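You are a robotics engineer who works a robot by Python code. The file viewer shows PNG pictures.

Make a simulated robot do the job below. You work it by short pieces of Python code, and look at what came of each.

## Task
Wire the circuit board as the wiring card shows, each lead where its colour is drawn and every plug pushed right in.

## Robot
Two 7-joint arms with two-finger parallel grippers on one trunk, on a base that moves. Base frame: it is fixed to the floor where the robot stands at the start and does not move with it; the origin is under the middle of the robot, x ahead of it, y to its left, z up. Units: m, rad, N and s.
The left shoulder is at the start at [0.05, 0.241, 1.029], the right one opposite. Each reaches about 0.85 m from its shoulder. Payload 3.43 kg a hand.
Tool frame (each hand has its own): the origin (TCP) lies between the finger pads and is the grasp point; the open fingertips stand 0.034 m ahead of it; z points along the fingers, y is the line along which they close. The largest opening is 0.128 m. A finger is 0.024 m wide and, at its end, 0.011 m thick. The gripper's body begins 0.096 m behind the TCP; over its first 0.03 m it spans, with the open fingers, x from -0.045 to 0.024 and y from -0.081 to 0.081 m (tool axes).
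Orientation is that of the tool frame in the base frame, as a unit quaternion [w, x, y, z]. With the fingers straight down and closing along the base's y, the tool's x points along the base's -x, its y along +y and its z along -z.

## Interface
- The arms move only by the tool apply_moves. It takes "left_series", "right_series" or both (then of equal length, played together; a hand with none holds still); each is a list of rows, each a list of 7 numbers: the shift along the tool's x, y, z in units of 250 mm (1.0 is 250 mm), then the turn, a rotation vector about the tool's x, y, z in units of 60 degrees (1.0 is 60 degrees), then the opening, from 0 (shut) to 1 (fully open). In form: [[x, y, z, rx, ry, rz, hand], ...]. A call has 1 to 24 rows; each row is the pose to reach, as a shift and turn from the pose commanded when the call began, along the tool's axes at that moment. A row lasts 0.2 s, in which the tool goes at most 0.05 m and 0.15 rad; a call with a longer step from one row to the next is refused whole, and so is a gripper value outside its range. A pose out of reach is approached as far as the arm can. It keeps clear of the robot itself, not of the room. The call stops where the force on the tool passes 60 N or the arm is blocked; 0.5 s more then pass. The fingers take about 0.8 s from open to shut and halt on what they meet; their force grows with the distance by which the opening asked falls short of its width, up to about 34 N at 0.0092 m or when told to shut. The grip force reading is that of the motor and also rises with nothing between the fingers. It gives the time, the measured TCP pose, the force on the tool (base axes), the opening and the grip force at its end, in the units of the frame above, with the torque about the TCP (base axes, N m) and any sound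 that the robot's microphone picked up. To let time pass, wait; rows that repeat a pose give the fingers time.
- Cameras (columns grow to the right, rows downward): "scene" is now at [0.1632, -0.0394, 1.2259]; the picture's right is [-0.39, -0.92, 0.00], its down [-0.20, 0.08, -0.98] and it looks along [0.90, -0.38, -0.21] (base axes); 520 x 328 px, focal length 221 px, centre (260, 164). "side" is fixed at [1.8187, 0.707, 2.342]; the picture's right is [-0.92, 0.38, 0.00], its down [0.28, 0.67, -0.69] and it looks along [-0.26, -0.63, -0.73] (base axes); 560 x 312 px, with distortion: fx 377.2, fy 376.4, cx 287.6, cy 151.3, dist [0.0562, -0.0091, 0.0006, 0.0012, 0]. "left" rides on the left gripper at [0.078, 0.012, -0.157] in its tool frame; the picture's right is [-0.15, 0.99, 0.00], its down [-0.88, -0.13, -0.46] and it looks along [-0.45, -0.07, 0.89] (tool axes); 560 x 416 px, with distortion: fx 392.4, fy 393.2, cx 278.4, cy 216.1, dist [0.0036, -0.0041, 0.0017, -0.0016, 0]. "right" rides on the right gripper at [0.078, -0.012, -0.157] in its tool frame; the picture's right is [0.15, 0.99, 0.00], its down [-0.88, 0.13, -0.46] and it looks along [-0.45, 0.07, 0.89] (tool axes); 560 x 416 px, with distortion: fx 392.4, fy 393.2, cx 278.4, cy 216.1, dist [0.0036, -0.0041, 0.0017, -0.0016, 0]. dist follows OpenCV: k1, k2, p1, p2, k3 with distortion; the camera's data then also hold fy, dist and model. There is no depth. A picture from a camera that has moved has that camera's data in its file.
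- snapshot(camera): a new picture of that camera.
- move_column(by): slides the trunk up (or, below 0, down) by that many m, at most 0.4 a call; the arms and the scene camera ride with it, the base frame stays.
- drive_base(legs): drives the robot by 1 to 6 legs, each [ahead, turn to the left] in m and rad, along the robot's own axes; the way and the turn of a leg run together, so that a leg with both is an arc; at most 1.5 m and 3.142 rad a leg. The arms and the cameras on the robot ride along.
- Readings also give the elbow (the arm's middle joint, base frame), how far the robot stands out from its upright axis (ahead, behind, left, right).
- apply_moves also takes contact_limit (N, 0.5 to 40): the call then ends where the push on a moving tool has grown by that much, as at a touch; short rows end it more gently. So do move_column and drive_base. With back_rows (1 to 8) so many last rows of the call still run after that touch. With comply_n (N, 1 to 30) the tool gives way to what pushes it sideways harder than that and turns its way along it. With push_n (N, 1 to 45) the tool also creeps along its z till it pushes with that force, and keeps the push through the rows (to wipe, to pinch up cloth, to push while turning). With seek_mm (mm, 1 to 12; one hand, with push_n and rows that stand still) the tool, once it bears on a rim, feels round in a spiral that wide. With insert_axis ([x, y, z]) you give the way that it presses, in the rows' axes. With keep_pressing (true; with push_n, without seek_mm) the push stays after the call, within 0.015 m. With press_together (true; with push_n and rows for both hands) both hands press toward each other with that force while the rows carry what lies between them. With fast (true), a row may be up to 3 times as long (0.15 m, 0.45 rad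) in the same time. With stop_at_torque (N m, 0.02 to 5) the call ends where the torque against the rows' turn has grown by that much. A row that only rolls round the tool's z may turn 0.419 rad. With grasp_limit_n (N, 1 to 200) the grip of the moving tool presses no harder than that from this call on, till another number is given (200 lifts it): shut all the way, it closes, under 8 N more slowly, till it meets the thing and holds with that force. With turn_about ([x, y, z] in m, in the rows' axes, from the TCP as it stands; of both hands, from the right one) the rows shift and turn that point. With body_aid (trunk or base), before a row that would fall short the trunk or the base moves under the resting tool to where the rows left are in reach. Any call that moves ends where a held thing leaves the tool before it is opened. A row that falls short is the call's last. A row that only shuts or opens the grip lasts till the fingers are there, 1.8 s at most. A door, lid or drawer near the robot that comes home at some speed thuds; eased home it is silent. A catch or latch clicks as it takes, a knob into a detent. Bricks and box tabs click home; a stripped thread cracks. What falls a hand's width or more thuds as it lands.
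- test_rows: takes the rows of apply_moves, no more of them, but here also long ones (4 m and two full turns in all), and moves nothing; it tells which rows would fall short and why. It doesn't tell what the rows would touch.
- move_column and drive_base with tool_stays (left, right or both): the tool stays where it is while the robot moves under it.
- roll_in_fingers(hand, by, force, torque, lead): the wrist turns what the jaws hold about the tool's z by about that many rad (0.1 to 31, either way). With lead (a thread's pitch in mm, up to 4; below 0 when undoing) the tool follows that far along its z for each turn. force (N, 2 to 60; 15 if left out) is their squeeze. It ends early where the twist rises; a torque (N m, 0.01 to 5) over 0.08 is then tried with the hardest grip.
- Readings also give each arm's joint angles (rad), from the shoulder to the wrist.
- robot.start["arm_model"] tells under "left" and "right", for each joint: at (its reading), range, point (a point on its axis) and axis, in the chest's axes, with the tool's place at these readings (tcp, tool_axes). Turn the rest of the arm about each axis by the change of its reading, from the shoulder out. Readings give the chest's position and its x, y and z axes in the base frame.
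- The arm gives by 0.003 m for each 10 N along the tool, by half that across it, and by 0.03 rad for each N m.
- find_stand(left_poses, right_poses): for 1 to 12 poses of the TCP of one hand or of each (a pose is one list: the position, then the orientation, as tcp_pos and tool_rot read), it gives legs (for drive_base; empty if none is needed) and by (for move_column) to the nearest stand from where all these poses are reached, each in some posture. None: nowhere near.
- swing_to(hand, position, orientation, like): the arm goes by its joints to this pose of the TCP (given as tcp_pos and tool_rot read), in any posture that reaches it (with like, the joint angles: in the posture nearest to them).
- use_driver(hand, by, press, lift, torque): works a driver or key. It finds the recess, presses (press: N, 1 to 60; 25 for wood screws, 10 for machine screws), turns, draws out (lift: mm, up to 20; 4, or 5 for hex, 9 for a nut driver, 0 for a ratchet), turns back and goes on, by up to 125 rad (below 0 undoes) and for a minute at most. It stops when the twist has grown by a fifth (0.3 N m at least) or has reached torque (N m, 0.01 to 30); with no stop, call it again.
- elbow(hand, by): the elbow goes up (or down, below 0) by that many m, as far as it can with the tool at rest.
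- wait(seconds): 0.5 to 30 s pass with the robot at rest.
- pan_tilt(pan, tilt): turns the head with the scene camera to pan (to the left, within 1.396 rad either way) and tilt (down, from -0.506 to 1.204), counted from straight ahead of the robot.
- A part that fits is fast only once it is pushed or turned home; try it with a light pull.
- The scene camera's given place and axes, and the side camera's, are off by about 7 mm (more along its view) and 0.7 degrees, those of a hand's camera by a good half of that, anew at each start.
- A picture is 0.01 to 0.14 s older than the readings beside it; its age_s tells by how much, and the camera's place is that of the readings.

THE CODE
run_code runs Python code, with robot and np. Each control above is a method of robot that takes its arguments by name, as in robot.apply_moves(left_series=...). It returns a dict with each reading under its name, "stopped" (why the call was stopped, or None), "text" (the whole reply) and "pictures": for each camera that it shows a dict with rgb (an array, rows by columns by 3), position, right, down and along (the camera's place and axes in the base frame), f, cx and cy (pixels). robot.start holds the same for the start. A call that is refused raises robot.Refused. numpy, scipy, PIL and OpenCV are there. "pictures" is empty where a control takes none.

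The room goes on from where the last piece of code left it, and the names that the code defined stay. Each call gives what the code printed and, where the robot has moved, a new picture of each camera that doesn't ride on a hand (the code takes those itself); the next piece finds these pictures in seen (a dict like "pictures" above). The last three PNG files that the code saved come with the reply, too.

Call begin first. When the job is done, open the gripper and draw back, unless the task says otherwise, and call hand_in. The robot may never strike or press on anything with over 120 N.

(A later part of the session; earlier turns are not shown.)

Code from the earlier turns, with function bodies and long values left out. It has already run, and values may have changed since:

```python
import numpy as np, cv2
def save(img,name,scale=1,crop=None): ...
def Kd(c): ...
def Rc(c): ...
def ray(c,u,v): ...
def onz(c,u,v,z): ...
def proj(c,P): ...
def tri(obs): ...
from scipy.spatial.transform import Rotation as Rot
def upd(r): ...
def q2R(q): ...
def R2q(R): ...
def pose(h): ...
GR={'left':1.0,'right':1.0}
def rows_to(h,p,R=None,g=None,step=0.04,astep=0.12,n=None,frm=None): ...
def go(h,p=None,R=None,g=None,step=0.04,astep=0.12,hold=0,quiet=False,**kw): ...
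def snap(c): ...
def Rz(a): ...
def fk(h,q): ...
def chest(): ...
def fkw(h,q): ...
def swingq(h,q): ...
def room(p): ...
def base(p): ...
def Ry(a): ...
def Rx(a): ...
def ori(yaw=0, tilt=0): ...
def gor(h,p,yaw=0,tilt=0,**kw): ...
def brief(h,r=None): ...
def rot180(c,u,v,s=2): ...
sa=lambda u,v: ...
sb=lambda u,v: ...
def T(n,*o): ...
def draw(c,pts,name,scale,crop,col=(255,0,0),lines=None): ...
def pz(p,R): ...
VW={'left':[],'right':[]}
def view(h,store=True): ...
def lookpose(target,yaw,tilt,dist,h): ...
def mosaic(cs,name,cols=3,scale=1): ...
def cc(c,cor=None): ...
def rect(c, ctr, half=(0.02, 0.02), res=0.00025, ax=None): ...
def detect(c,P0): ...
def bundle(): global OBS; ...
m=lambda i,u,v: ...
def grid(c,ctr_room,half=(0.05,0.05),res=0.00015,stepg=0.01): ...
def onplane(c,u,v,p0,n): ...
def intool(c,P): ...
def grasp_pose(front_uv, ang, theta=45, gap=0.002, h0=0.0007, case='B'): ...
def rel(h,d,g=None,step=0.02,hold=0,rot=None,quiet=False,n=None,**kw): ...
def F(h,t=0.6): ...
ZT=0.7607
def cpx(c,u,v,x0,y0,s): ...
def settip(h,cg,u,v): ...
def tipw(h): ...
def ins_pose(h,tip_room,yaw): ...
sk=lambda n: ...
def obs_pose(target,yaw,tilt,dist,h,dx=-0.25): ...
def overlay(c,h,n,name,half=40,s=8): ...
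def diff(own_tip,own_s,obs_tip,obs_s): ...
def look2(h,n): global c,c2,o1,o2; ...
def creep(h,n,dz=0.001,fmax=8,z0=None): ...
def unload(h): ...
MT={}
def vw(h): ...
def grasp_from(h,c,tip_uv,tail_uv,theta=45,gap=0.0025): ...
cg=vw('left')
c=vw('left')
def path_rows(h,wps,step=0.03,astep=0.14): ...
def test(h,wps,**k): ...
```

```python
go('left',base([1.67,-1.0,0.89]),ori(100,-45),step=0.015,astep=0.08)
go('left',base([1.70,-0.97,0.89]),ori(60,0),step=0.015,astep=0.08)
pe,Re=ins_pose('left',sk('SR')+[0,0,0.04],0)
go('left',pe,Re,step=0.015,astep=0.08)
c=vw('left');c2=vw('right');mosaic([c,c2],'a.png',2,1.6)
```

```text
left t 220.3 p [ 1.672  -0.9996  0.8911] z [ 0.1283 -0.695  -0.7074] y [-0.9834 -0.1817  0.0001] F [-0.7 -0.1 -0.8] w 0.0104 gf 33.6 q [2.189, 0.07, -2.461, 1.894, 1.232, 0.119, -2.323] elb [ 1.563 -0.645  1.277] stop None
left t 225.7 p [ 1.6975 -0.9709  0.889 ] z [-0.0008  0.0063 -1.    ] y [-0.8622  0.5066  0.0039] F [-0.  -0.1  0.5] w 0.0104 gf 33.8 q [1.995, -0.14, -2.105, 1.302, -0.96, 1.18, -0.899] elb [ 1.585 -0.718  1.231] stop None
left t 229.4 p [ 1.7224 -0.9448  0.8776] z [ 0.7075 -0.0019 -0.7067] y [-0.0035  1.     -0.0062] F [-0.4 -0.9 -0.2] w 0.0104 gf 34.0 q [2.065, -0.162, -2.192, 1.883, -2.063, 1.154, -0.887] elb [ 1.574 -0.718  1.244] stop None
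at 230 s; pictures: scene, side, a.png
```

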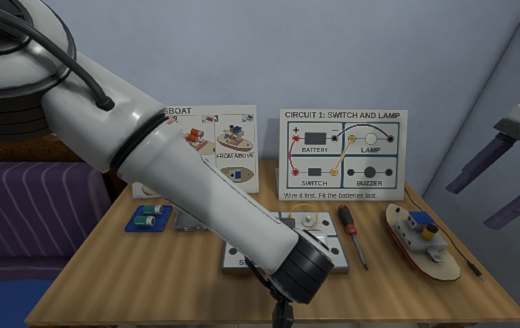

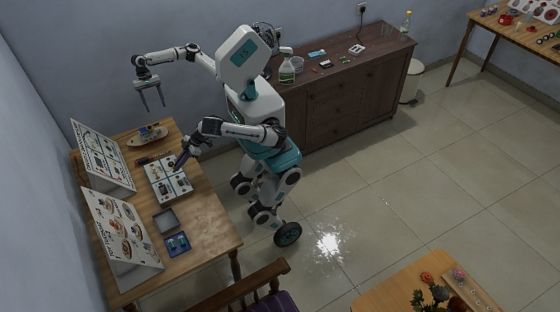

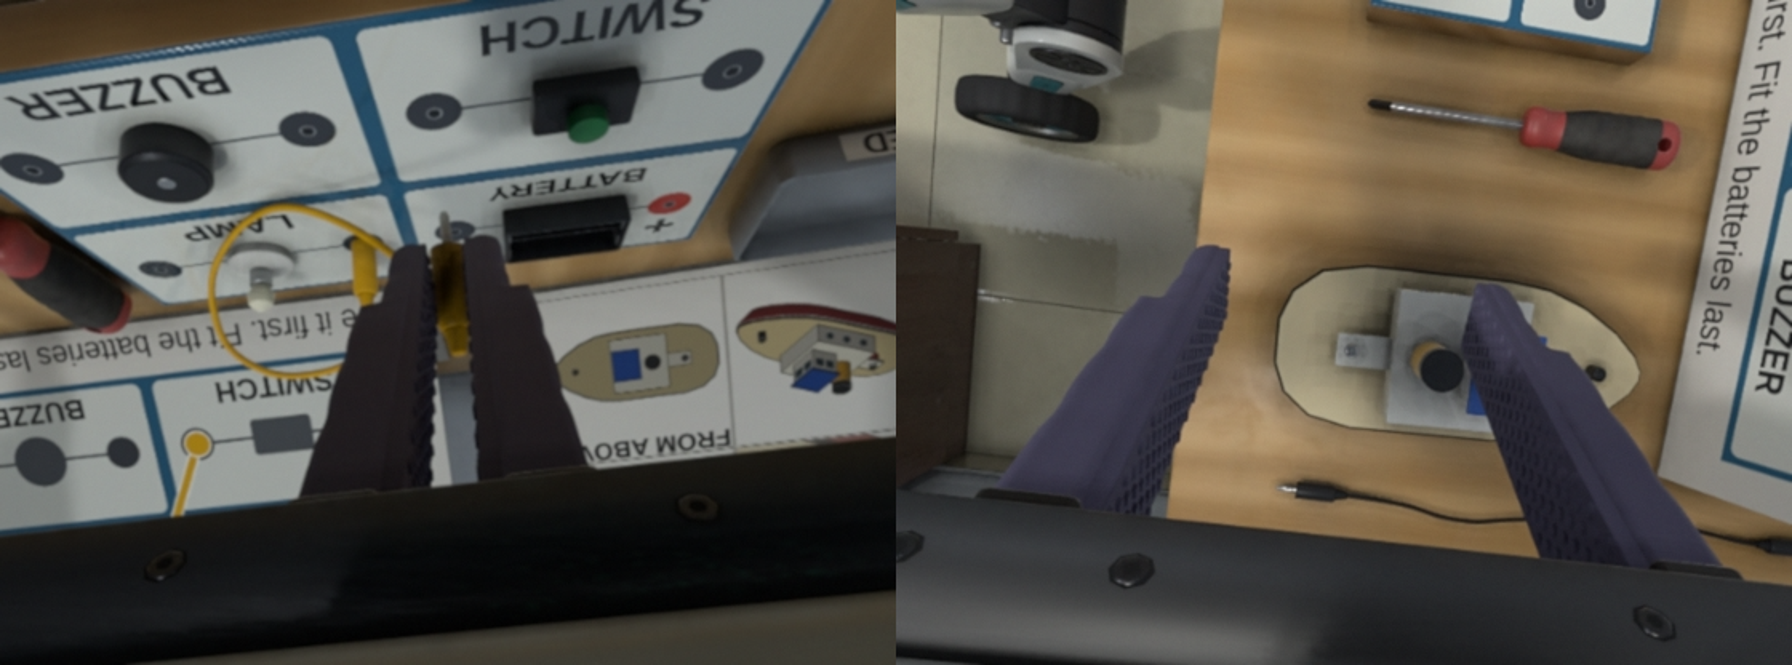

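```python
pe,Re=ins_pose('left',sk('SR')+[0,0,0.013],0)
go('left',pe,Re,step=0.01)
p,R=obs_pose(sk('SR')+[0,0,0.01],-105,-66,0.335,'right');print(room(p),room(p-R[:,2]*0.236))
go('right',p+[0,0,0.07],R,g=1.0,quiet=True);go('right',p,R,step=0.02)
look2('left','SR');save(c2['rgb'],'b.png',2)
```

```text
left t 231.4 p [ 1.72   -0.945   0.8502] z [ 0.7088 -0.0062 -0.7054] y [ 0.0029  1.     -0.0059] F [ 0.6  0.2 -0.6] w 0.0104 gf 33.9 q [1.948, -0.157, -2.199, 1.862, -2.161, 1.204, -0.873] elb [ 1.586 -0.719  1.219] stop None
[ 1.707  -1.0897  0.8719] [ 1.6512 -1.298   0.9679]
right t 235.4 p [ 1.708  -1.0895  0.8715] z [ 0.2353  0.8827 -0.4067] y [ 0.9661 -0.2581 -0.0013] F [-0.2  1.4  0.7] w 0.1277 gf 0.0 q [1.403, 1.253, -1.857, 1.773, -0.302, 0.684, -1.738] elb [ 1.411 -1.427  1.09 ] stop None
own origin 237 80 tip px (332, 403) socket px (323, 249)
obs origin 240 94 tip px (329, 284) socket px (321, 375)
at 236 s; pictures: scene, side, a.png, b.png
```

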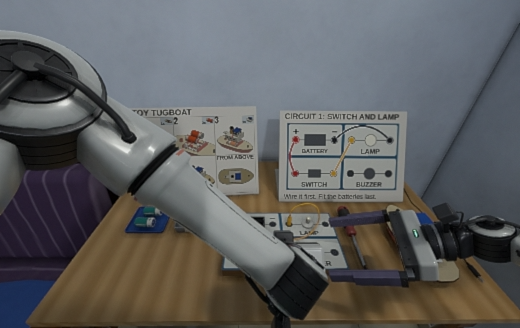

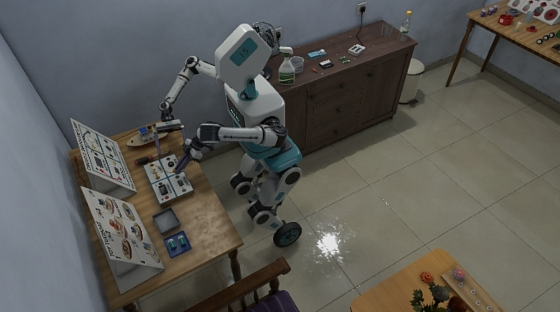

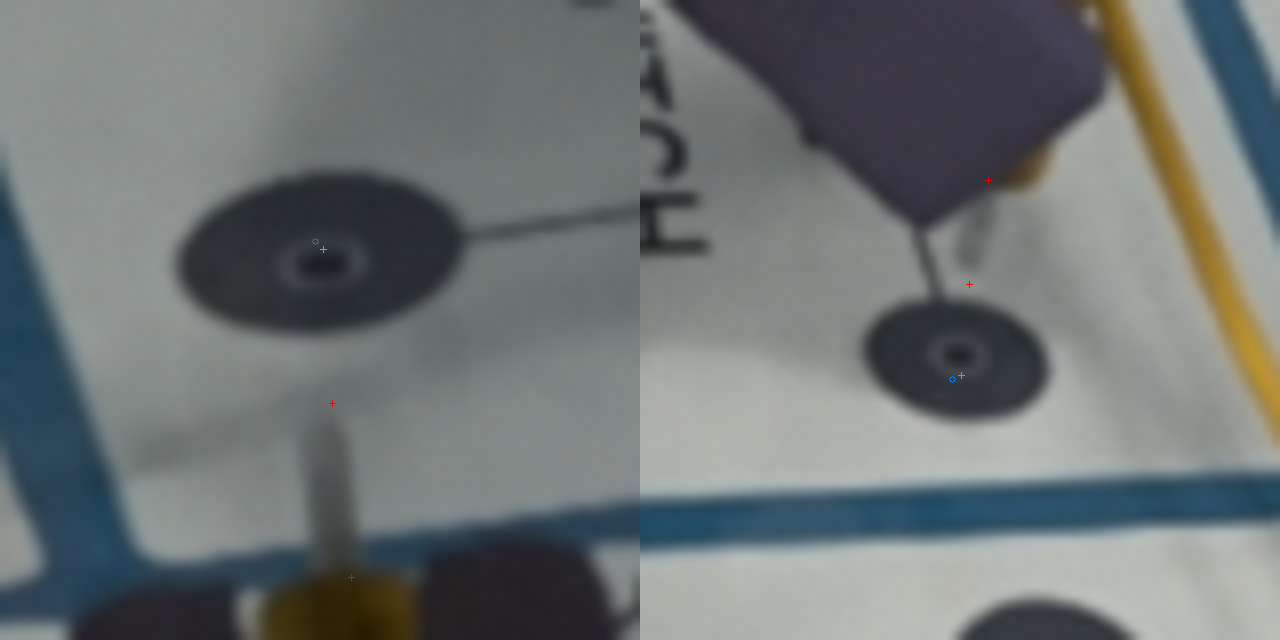

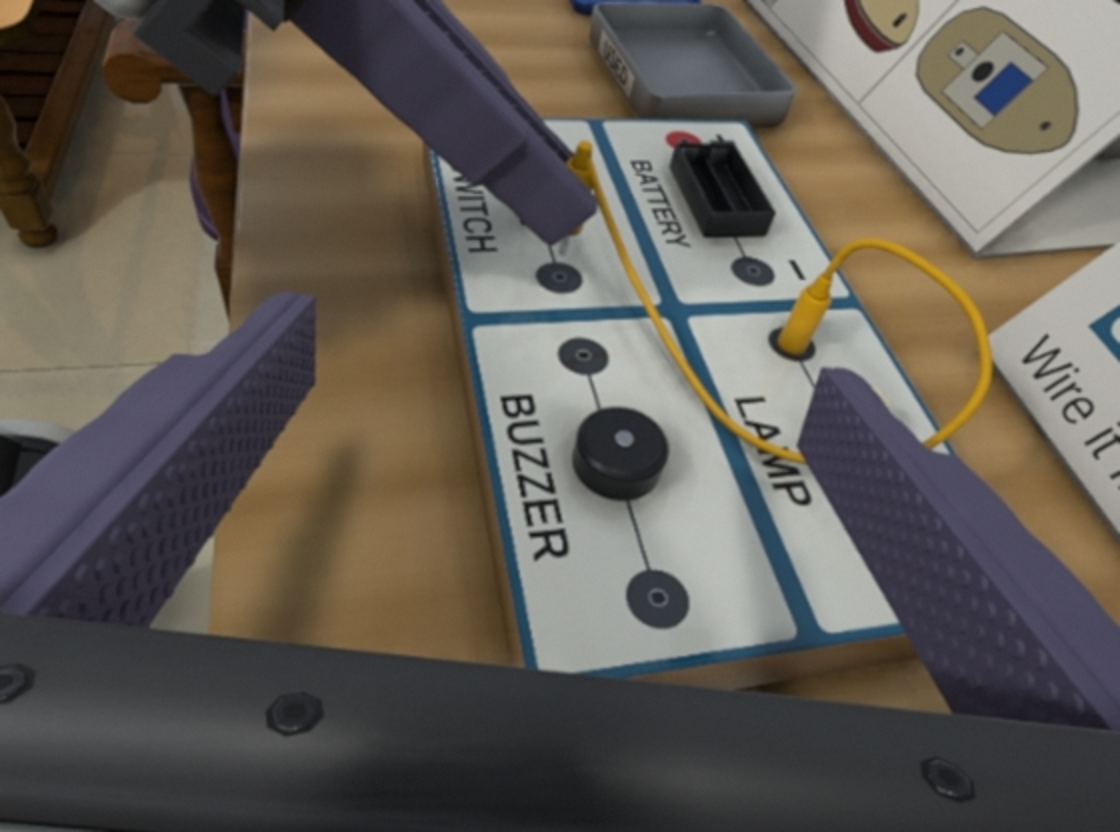

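```python
d=diff((323,413),(322,264),(969,268),(958,355))
r=rel('left',[d[0],d[1],d[2]+0.003],step=0.004,hold=1)
look2('left','SR')
```

```text
tip [ 1.7456 -0.9455  0.803 ] [0.0006, 0.0006] socket [ 1.7464 -0.9447  0.791 ] [0.0005, 0.0005] socket-tip [ 0.0008  0.0008 -0.012 ]
left t 237.4 p [ 1.7216 -0.9438  0.8423] z [ 0.7088 -0.0062 -0.7054] y [ 0.0029  1.     -0.0059] F [-0.4  1.   0.1] w 0.0104 gf 33.6 q [1.88, -0.133, -2.187, 1.854, -2.213, 1.244, -0.892] elb [ 1.595 -0.713  1.203] stop None
own origin 239 86 tip px (337, 362) socket px (320, 300)
obs origin 240 98 tip px (330, 306) socket px (320, 343)
at 238 s; pictures: scene, side, a.png
```

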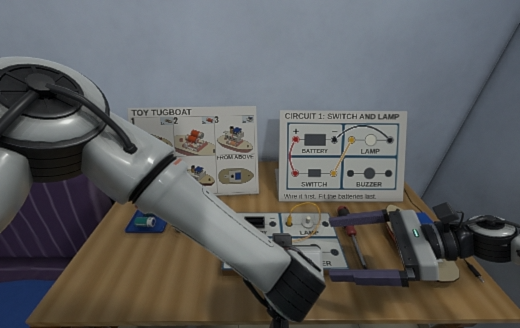

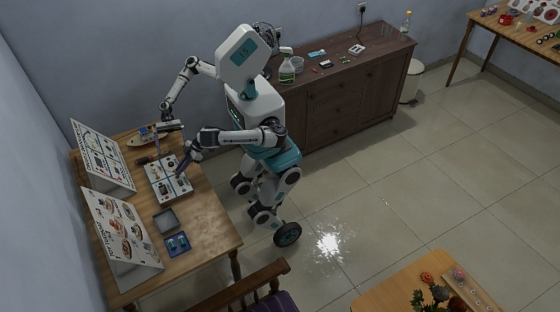

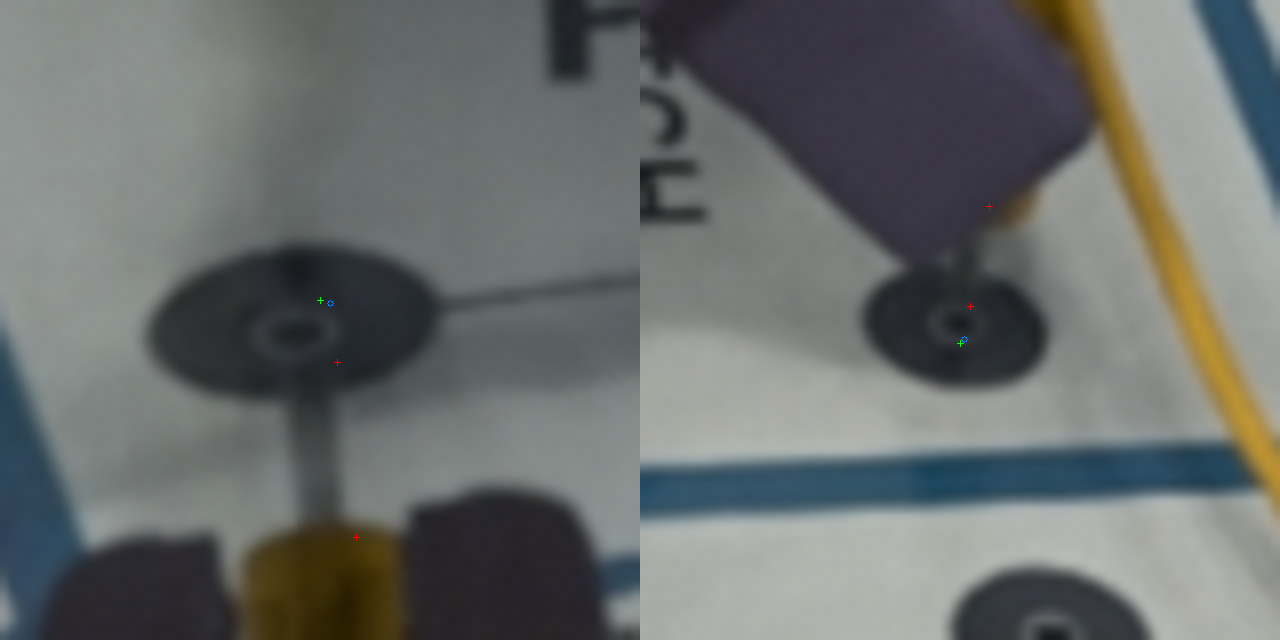

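```python
d=diff((307,365),(295,333),(961,298),(958,323))
r=rel('left',[d[0]*0.7,d[1],0],hold=1,quiet=True)
creep('left',11,0.001,6)
look2('left','SR')
```

```text
tip [ 1.746  -0.9457  0.795 ] [0.0006, 0.0006] socket [ 1.746  -0.9463  0.7923] [0.0005, 0.0005] socket-tip [-0.     -0.0007 -0.0026]
0 [ 1.7471 -0.9446  0.7918] [ 0.5  0.  -1.1] [-0.01, 0.01, -0.03] 0.0104 [] None
1 [ 1.7479 -0.9434  0.7905] [ 0.1 -0.1  0.5] [0.0, 0.02, 0.01] 0.0104 [] None
2 [ 1.7473 -0.945   0.789 ] [ 0.3  0.9 -0.3] [-0.03, 0.04, 0.0] 0.0104 [] None
3 [ 1.747  -0.9448  0.789 ] [0.5 1.  0.7] [0.01, 0.03, -0.02] 0.0104 [] None
4 [ 1.7478 -0.9443  0.7871] [ 0.6  0.2 -0.1] [0.02, 0.01, 0.02] 0.0104 [] None
5 [ 1.7477 -0.9443  0.7871] [0.3 0.2 0.3] [0.02, 0.01, 0.02] 0.0104 [] None
6 [ 1.7475 -0.9449  0.7854] [ 0.2  0.5 -0.4] [0.0, 0.0, 0.03] 0.0104 [] None
7 [ 1.7486 -0.9444  0.7855] [-0.2  0.6  0.9] [0.01, -0.04, 0.01] 0.0104 [] None
8 [ 1.7474 -0.9433  0.7847] [ 0.2 -0.2  2.8] [-0.01, -0.04, 0.01] 0.0104 [] None
9 [ 1.7465 -0.9445  0.7828] [ 0.7 -0.2  1.7] [0.03, -0.01, -0.02] 0.0104 [] None
10 [ 1.7474 -0.9448  0.7826] [1.5 0.5 0.3] [0.03, -0.07, -0.01] 0.0104 [] None
own origin 239 96 tip px (326, 290) socket px (334, 372)
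obs origin 239 103 tip px (322, 348) socket px (328, 304)
at 248 s; pictures: scene, side, a.png
```

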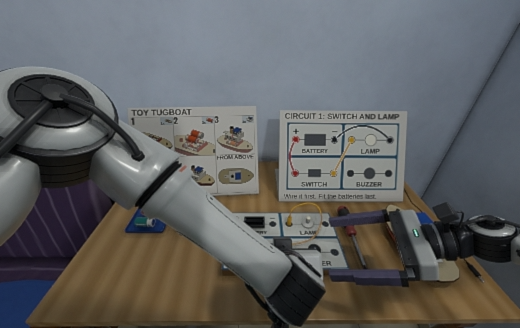

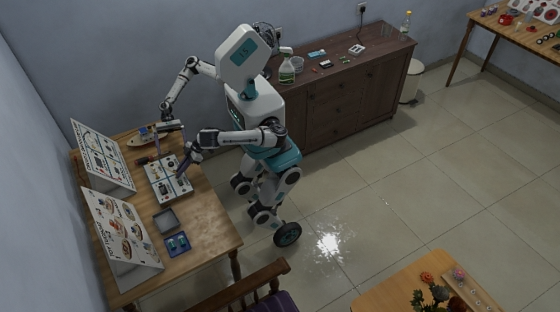

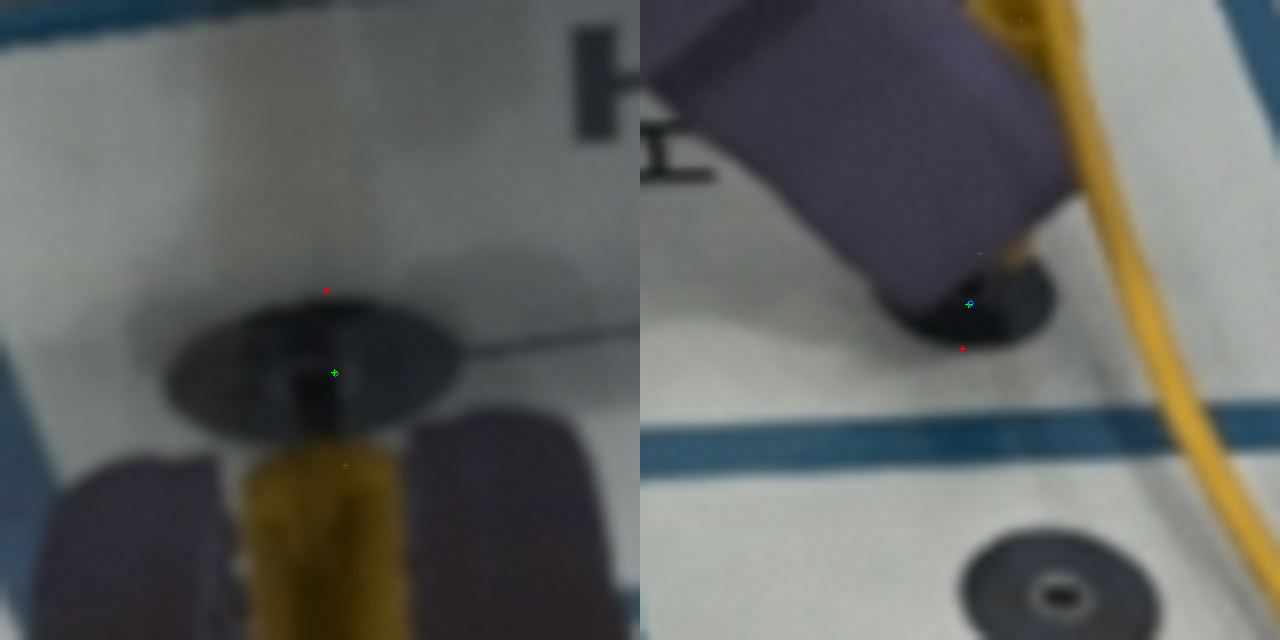

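```python
creep('left',18,0.001,15)
look2('left','SR')
```

```text
0 [ 1.7473 -0.9447  0.7823] [ 0.7 -0.6  2. ] [0.02, -0.05, -0.01] 0.0104 [] None
1 [ 1.7475 -0.9442  0.7824] [-1.1  0.2  2.1] [0.03, -0.09, 0.02] 0.0104 [] None
2 [ 1.7474 -0.9442  0.7819] [ 0.1 -0.   3.8] [0.0, -0.13, 0.0] 0.0104 [] None
3 [ 1.7477 -0.9437  0.7804] [-0.5  1.8  5.8] [0.1, -0.11, 0.05] 0.0104 [] None
4 [ 1.7476 -0.9438  0.7801] [-1.2  1.1  7.1] [0.06, -0.18, 0.01] 0.0104 [] None
5 [ 1.7471 -0.9436  0.7789] [-1.6  1.4  8.3] [0.0, -0.16, -0.02] 0.0104 [] None
6 [ 1.7472 -0.9434  0.778 ] [-0.2  0.8  5.8] [0.04, -0.18, 0.04] 0.0104 [] None
7 [ 1.7481 -0.9435  0.7778] [-0.9  0.7  5.6] [0.0, -0.14, 0.05] 0.0104 [] None
8 [ 1.7469 -0.9443  0.7753] [-0.4  0.6  6.3] [0.06, -0.16, 0.0] 0.0104 [] None
9 [ 1.7469 -0.9443  0.7749] [-1.2 -0.   6.4] [0.04, -0.1, 0.02] 0.0104 [] None
10 [ 1.7469 -0.9443  0.7748] [-2.6  1.2  8.6] [0.07, -0.21, 0.03] 0.0104 [] None
11 [ 1.748  -0.9442  0.7756] [-2.1  1.7 11.1] [0.06, -0.22, 0.03] 0.0104 [] None
12 [ 1.748  -0.9443  0.7756] [-1.8  2.6 12.6] [0.11, -0.27, 0.03] 0.0104 [] None
13 [ 1.748  -0.9443  0.7755] [-3.   2.5 14.6] [0.12, -0.32, 0.04] 0.0104 [] None
14 [ 1.7481 -0.9443  0.7755] [-3.2  2.3 16.2] [0.12, -0.33, 0.04] 0.0104 [] None
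own origin 238 102 tip px (322, 244) socket px (332, 419)
obs origin 238 106 tip px (325, 371) socket px (335, 281)
at 259 s; pictures: scene, side, a.png
```

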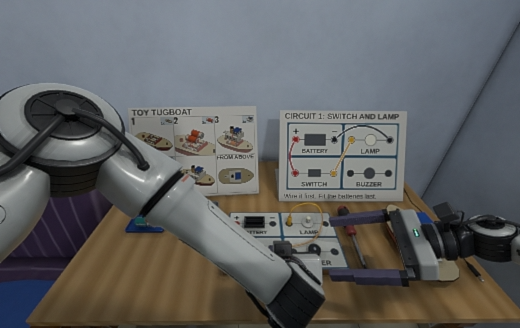

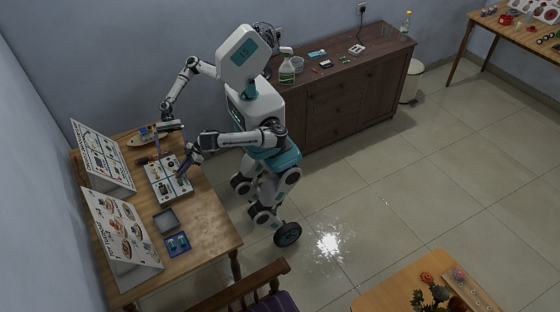

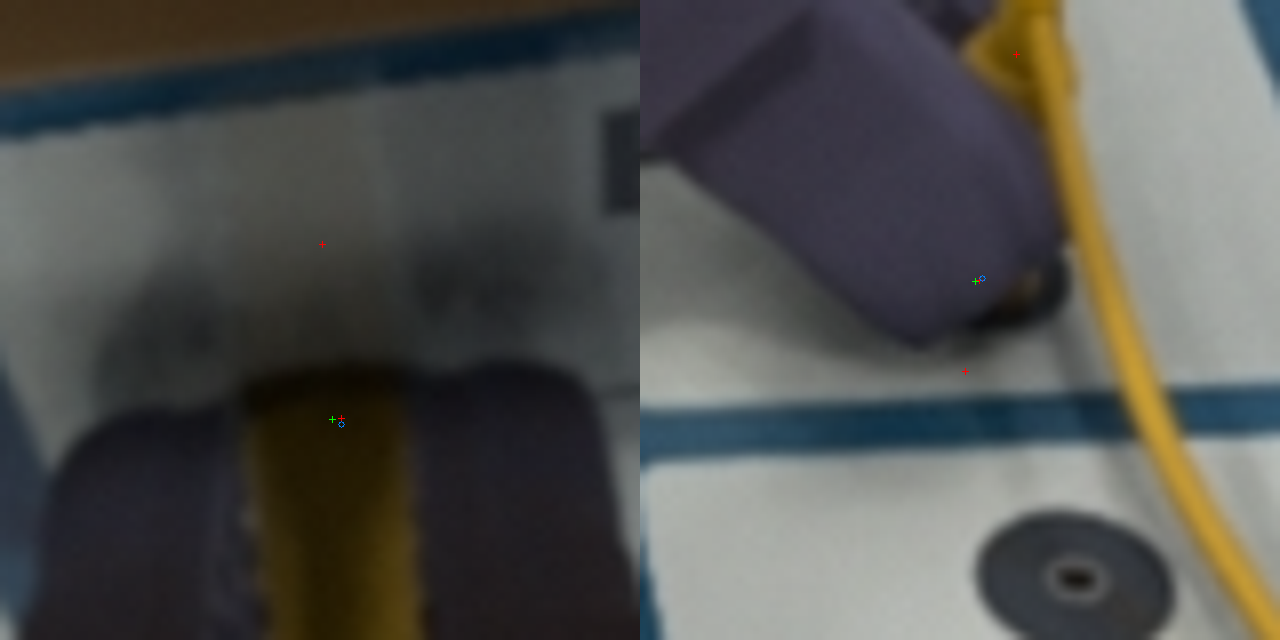

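```python
def release(h,back=0.035,g=0.18):
    upd(robot.wait(seconds=0.5));unload(h)
    rel(h,[0,0,0],g=g,hold=1,quiet=True)
    z=room(pose(h)[1][:,2]);rel(h,-z*back,step=0.01)
release('left')
c=vw('left');c2=vw('right');mosaic([c,c2],'a.png',2,1.6)
rel('left',[-0.04,0.0,0.08],quiet=True)
gor('left',[1.66,-0.62,1.03],0,15)
rel('right',[0,-0.03,0.10],quiet=True)
p,R=lookpose([1.80,-1.42,0.77],-20,0,0.42,'right');print(room(p))
go('right',base([1.70,-1.25,1.0]),ori(-60,-10),quiet=True)
go('right',p,R)
c=vw('right');save(c['rgb'],'b.png',2);CB=c
```

```text
unload [ 1.748  -0.9443  0.7756] [-2.1819  1.6737  8.4   ]
unload [ 1.748  -0.9443  0.7757] [-1.5403  0.9089  2.6   ]
unload [ 1.7468 -0.9444  0.7742] [-1.8262  0.3729  0.21  ]
left t 265.0 p [ 1.6968 -0.9433  0.85  ] z [ 0.7076 -0.0016 -0.7066] y [-0.0006  1.     -0.0028] F [-0.2  0.8  0.2] w 0.0234 gf 0.0 q [1.876, -0.129, -2.133, 1.923, -2.206, 1.332, -0.867] elb [ 1.594 -0.713  1.198] stop None
left t 269.8 p [ 1.6594 -0.6196  1.0313] z [ 0.2662  0.0011 -0.9639] y [0.0034 1.     0.0021] F [ 0.6  0.2 -0.2] w 0.0234 gf 0.0 q [2.3, 1.124, -1.901, 2.131, -1.36, 1.546, -2.171] elb [ 1.42  -0.383  1.214] stop None
[ 1.7515 -1.412   1.013 ]
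right t 275.9 p [ 1.7509 -1.4124  1.0124] z [-0.0019  0.0005 -1.    ] y [ 0.3424  0.9396 -0.0002] F [-0.4  0.8  0.2] w 0.1277 gf 0.1 q [2.025, 1.035, -1.881, 1.061, -1.412, 1.756, -2.791] elb [ 1.457 -1.396  1.189] stop None
at 276 s; pictures: scene, side, a.png, b.png
```

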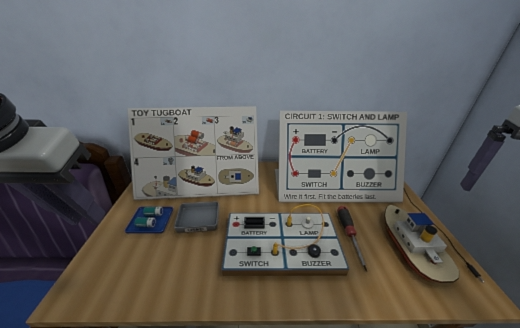

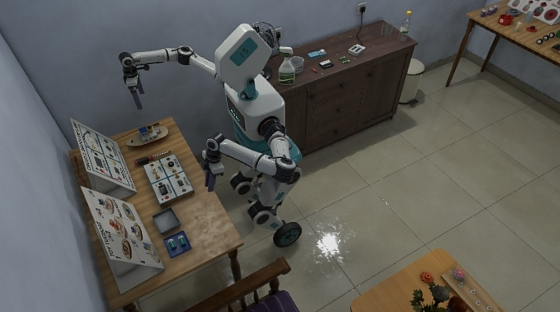

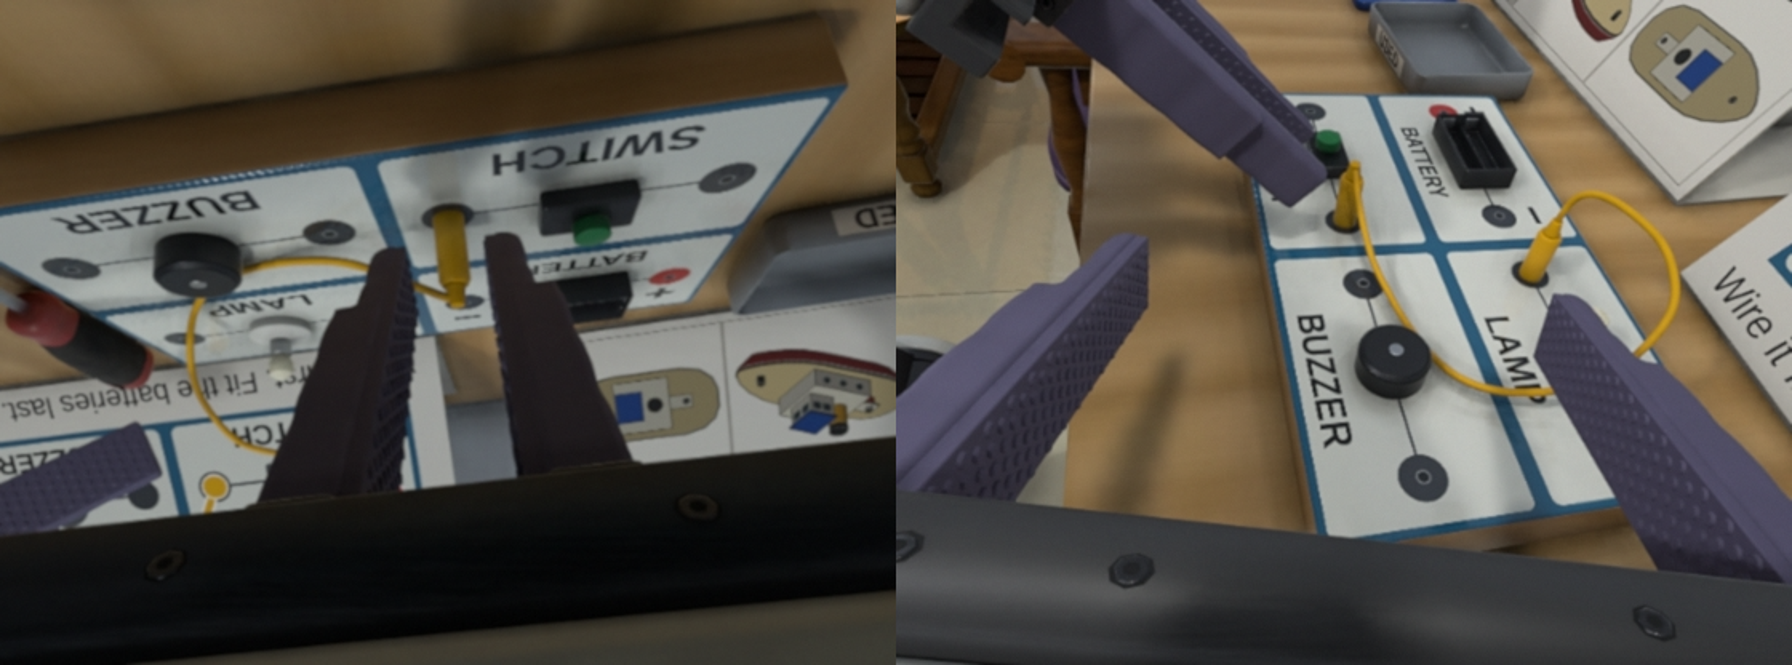

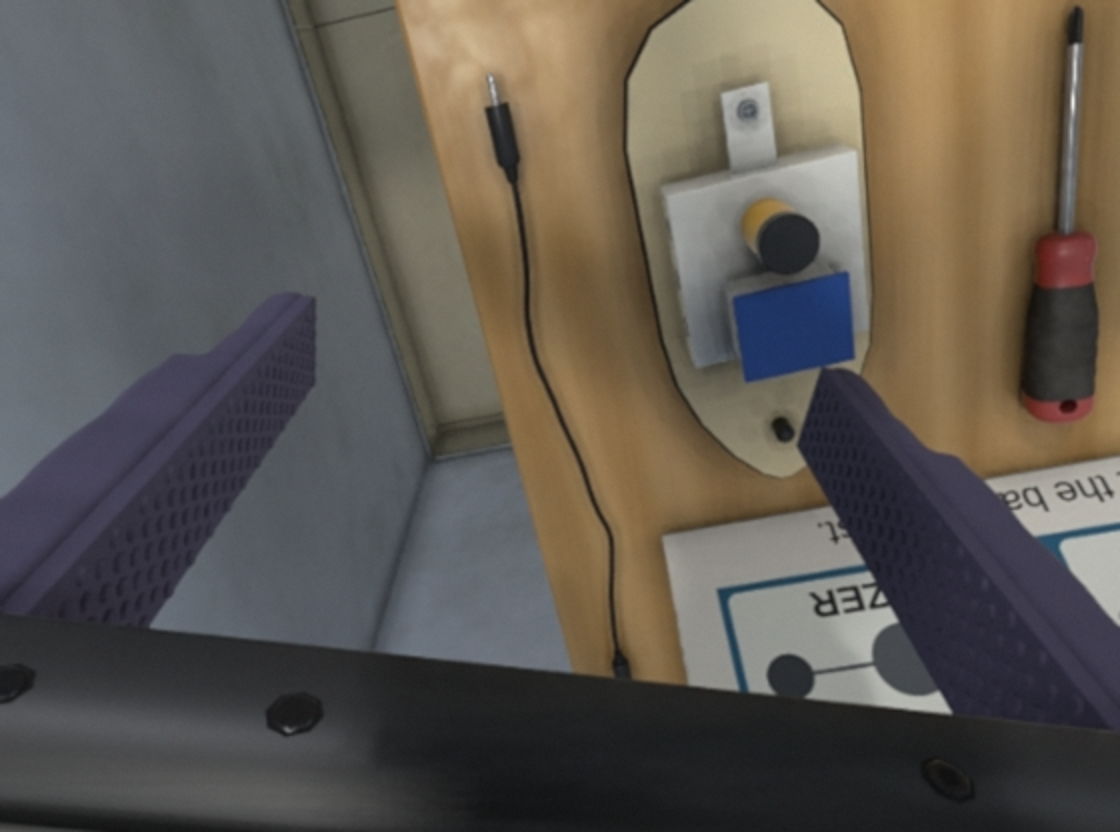

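```python
f2=lambda c,u,v,z:room(onz(c,(u+.5)/2-.5,(v+.5)/2-.5,z))
tipb=f2(CB,490,76,ZT+0.006);tailb=f2(CB,514,182,ZT+0.006);print(tipb,tailb,f2(CB,620,655,ZT+0.006))
print('table edge',f2(CB,398,10,ZT),f2(CB,570,665,ZT),'card',f2(CB,663,535,ZT),'wall corner',f2(CB,437,430,0),f2(CB,322,25,0))
print('boat',f2(CB,627,150,ZT+0.03))
a=(tipb-tailb);a/=np.linalg.norm(a);ang=np.degrees(np.arctan2(a[1],a[0]));print(ang)
ctr=tipb-a*0.0275
yaw=ang if ang<0 else ang-360
go('right',base([ctr[0]-0.02,ctr[1]+0.03,0.97]),ori(-90,0),g=0.25,quiet=True)
go('right',base([ctr[0],ctr[1],0.93]),ori(yaw,0),quiet=True)
go('right',base([ctr[0],ctr[1],ZT+0.035+0.03]),ori(yaw,0),step=0.02)
c=vw('right');save(c['rgb'],'a.png',2);save(grid(c,[ctr[0],ctr[1],ZT+0.006],(0.045,0.04)),'b.png')
```

```text
[ 1.6863 -1.4333  0.7667] [ 1.7343 -1.4331  0.7667] [ 2.0427 -1.4316  0.7667]
table edge [ 1.652  -1.468   0.7607] [ 2.0503 -1.4667  0.7607] card [ 1.958  -1.3905  0.7607] wall corner [ 2.2149 -1.7117  0.    ] [ 1.6085 -1.7     0.    ]
boat [ 1.7271 -1.3782  0.7907]
-179.68586448809967
right t 283.9 p [ 1.7144 -1.4351  0.8254] z [-0.0004 -0.006  -1.    ] y [ 0.0031 -1.      0.006 ] F [0.8 0.1 0.4] w 0.0322 gf 0.0 q [1.751, 1.211, -2.028, 1.272, -1.428, 1.316, 0.023] elb [ 1.423 -1.422  1.134] stop None
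at 284 s; pictures: scene, side, a.png, b.png
```

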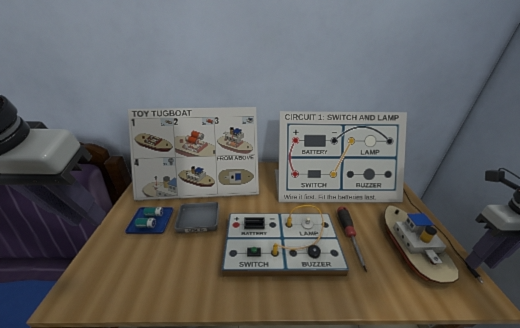

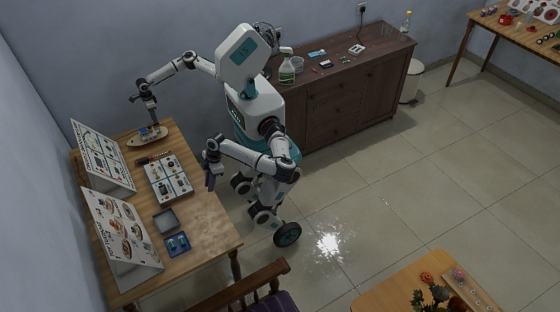

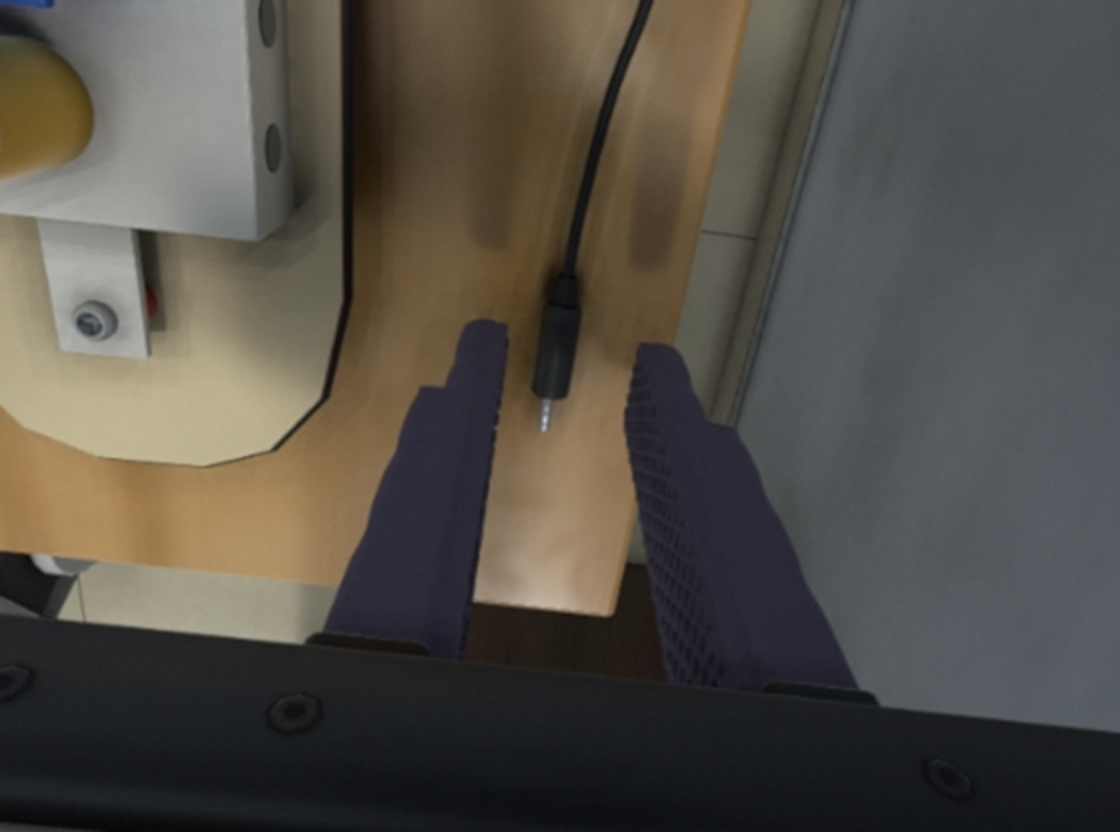

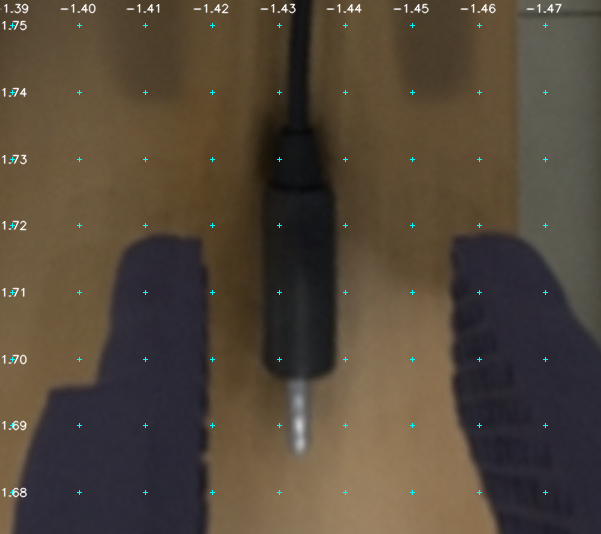

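```python
d=np.array([1.7125,-1.433,ZT+0.035])-room(c['tp']);print(d)
rel('right',[d[0],d[1],d[2]+0.004],step=0.01,hold=1,quiet=True)
r=rel('right',[0,0,-0.0035],step=0.0007,contact_limit=2.5)
r=rel('right',[0,0,0],g=0,hold=1)
r=rel('right',[0,0,0.06],step=0.012)
r=upd(robot.move_column(by=0.11));brief('right',r)
test('right',[(base([1.71,-1.433,1.08]),ori(-180,0)),(base([1.69,-1.433,1.19]),ori(-180,-20))])
```

```text
[-0.0026  0.0025 -0.0296]
right t 286.5 p [ 1.7121 -1.4305  0.7974] z [ 0.0016 -0.0061 -1.    ] y [ 0.0011 -1.      0.0061] F [-0.1 -0.2 -0.5] w 0.0322 gf 0.1 q [1.686, 1.201, -2.035, 1.271, -1.426, 1.244, 0.031] elb [ 1.426 -1.419  1.129] stop None
right t 287.5 p [ 1.7121 -1.4305  0.7973] z [ 0.0016 -0.0061 -1.    ] y [ 0.0011 -1.      0.0061] F [-0.4  0.1 -0.2] w 0.0107 gf 33.8 q [1.686, 1.201, -2.035, 1.271, -1.426, 1.244, 0.031] elb [ 1.426 -1.419  1.129] stop None
right t 289.0 p [ 1.7127 -1.4324  0.8563] z [ 0.0016 -0.0061 -1.    ] y [ 0.0011 -1.      0.0061] F [ 0.4  0.2 -0.3] w 0.0107 gf 34.4 q [1.799, 1.237, -1.979, 1.311, -1.454, 1.405, 0.044] elb [ 1.42  -1.424  1.136] stop None
right t 290.9 p [ 1.7116 -1.4317  0.9674] z [-0.0004 -0.006  -1.    ] y [ 0.0011 -1.      0.006 ] F [ 1.1 -0.8  0. ] w 0.0107 gf 34.0 q [1.855, 1.234, -2.039, 1.314, -1.435, 1.405, 0.044] elb [ 1.413 -1.425  1.247] stop None
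4 every row is in reach
at 292 s; pictures: scene, side
```

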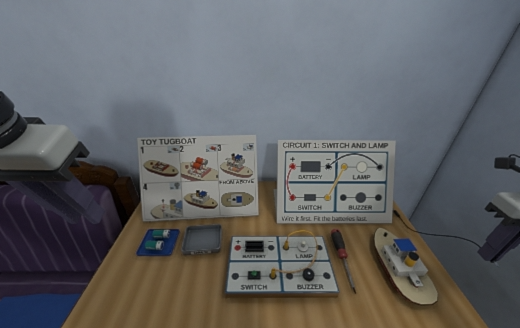

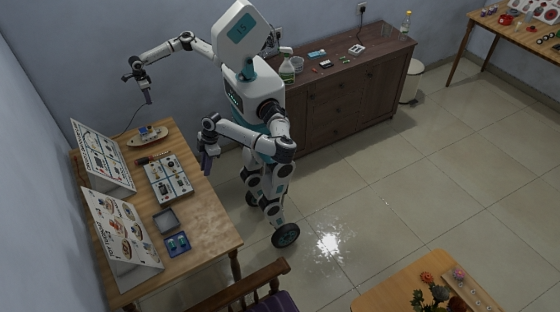

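```python
go('right',base([1.70,-1.433,1.08]),ori(-180,0),step=0.01)
go('right',base([1.66,-1.433,1.18]),ori(-180,-10),step=0.01)
upd(robot.pan_tilt(pan=-0.6,tilt=0.6))
upd(robot.wait(seconds=2))
s=snap('scene');save(s['rgb'],'a.png',2.5)
```

```text
right t 294.4 p [ 1.6993 -1.4343  1.0788] z [ 0.0003  0.004  -1.    ] y [ 0.0011 -1.     -0.004 ] F [-1.  -0.2 -0.8] w 0.0107 gf 33.7 q [2.063, 1.258, -1.95, 1.319, -1.449, 1.696, 0.037] elb [ 1.399 -1.426  1.276] stop None
right t 297.4 p [ 1.6603 -1.4321  1.1797] z [ 0.1775 -0.0021 -0.9841] y [ 0.0014 -1.      0.0023] F [ 0.5 -0.3  0. ] w 0.0107 gf 33.7 q [2.267, 1.408, -1.773, 1.506, -1.508, 1.885, 0.094] elb [ 1.355 -1.439  1.268] stop None
at 302 s; pictures: scene, side, a.png
```

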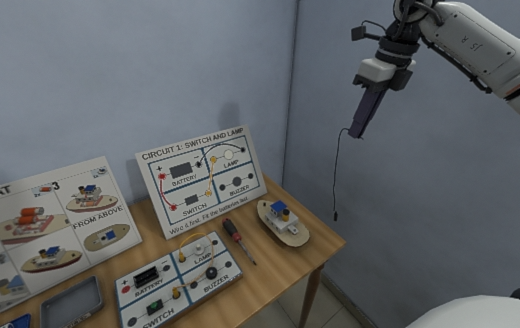

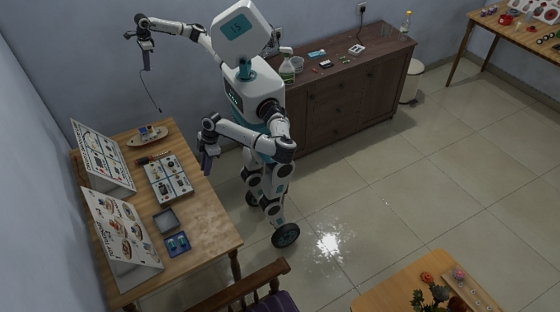

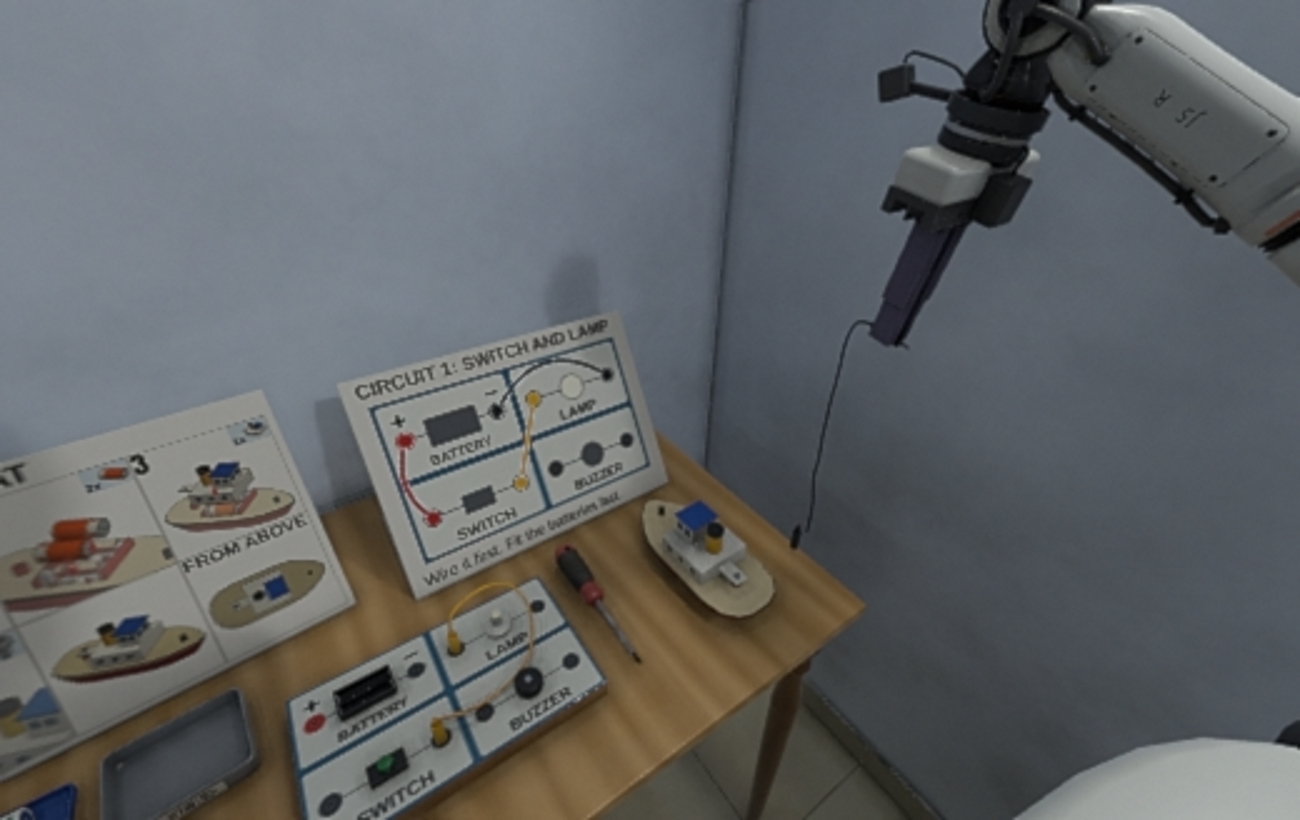

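```python
ims=[]
for i in range(4):
    upd(robot.wait(seconds=4.3));s=snap('scene');ims.append(s['rgb'][100:260,280:400])
save(np.hstack(ims),'a.png',3.5)
```

```text
at 327 s; pictures: scene, side, a.png
```

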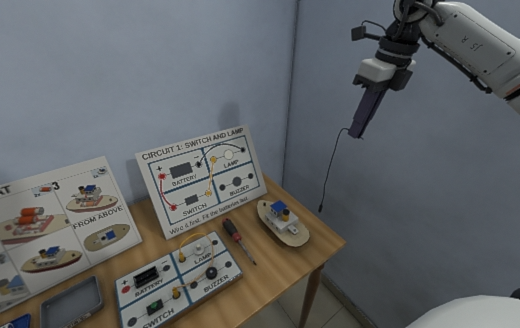

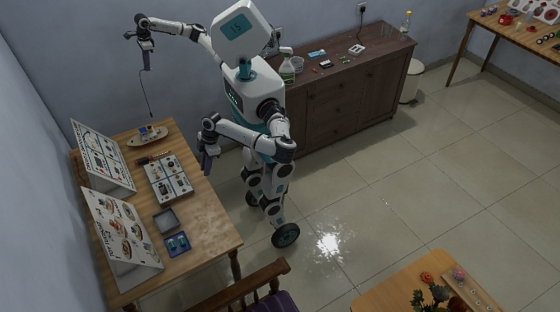

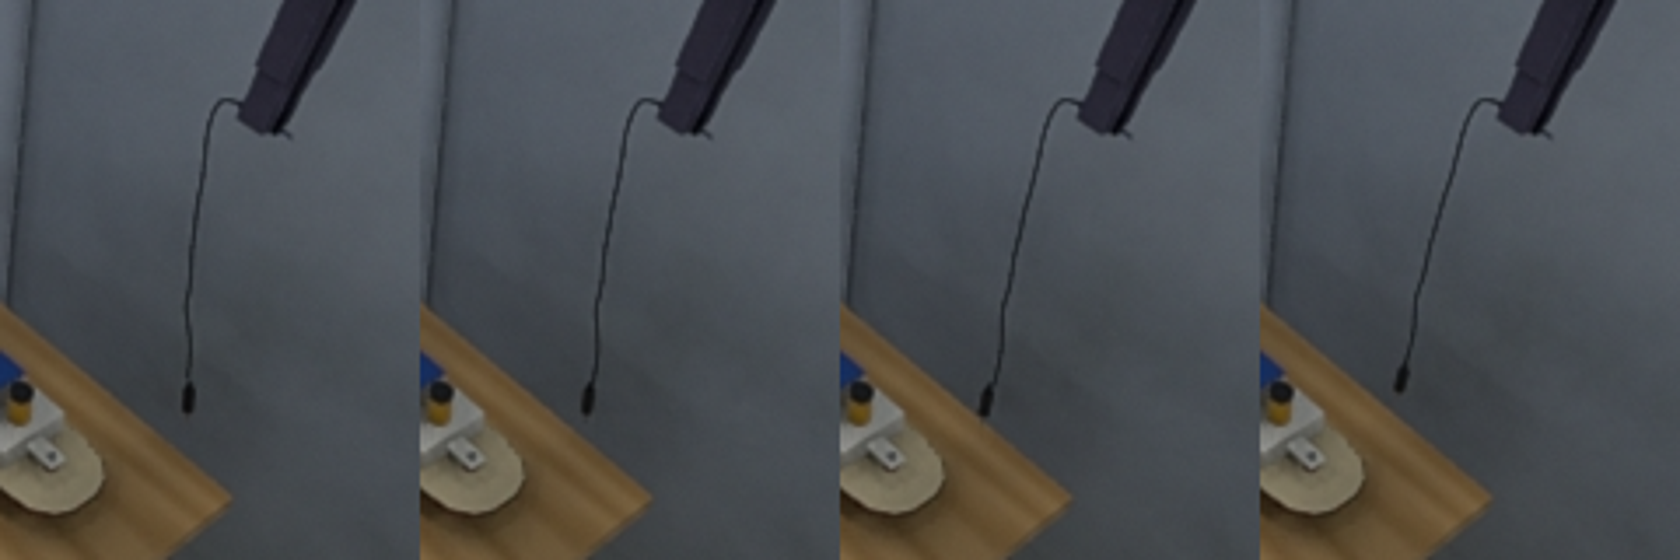

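```python
def lean(R,deg,toward=0):
    ax=base([np.sin(np.radians(toward)),-np.cos(np.radians(toward)),0])
    return Rot.from_rotvec(ax*np.radians(deg)).as_matrix()@R
upd(robot.pan_tilt(pan=0,tilt=0.75))
gor('left',[1.62,-0.45,1.12],0,15,quiet=True)
W=[(base([1.635,-1.36,1.19]),lean(ori(-150,0),20)),(base([1.655,-1.15,1.19]),lean(ori(-90,0),20)),(base([1.66,-0.82,1.18]),lean(ori(-90,0),20))]
if test('right',W):
    for p,R in W: go('right',p,R,step=0.014,astep=0.05)
```

```text
10 every row is in reach
right t 332.2 p [ 1.6348 -1.3611  1.1912] z [ 0.3425  0.0047 -0.9395] y [ 0.4702 -0.8666  0.167 ] F [-0.3  0.7  0.4] w 0.0107 gf 34.3 q [2.295, 1.548, -1.67, 1.902, -1.466, 1.826, -0.157] elb [ 1.318 -1.447  1.24 ] stop None
right t 337.1 p [ 1.6538 -1.1509  1.1883] z [ 0.3405 -0.0034 -0.9402] y [0.9402 0.003  0.3405] F [ 0.5 -0.1 -1.4] w 0.0107 gf 33.8 q [2.318, 1.065, -1.756, 2.131, -1.321, 1.611, -0.524] elb [ 1.422 -1.397  1.338] stop None
right t 342.8 p [ 1.6593 -0.8192  1.1778] z [ 0.3464  0.0036 -0.9381] y [ 0.9381 -0.0039  0.3464] F [-0.   1.1  0.1] w 0.0107 gf 33.9 q [2.229, -0.003, -1.677, 1.583, -1.267, 1.461, -0.019] elb [ 1.547 -1.118  1.416] stop None
at 343 s; pictures: scene, side
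```

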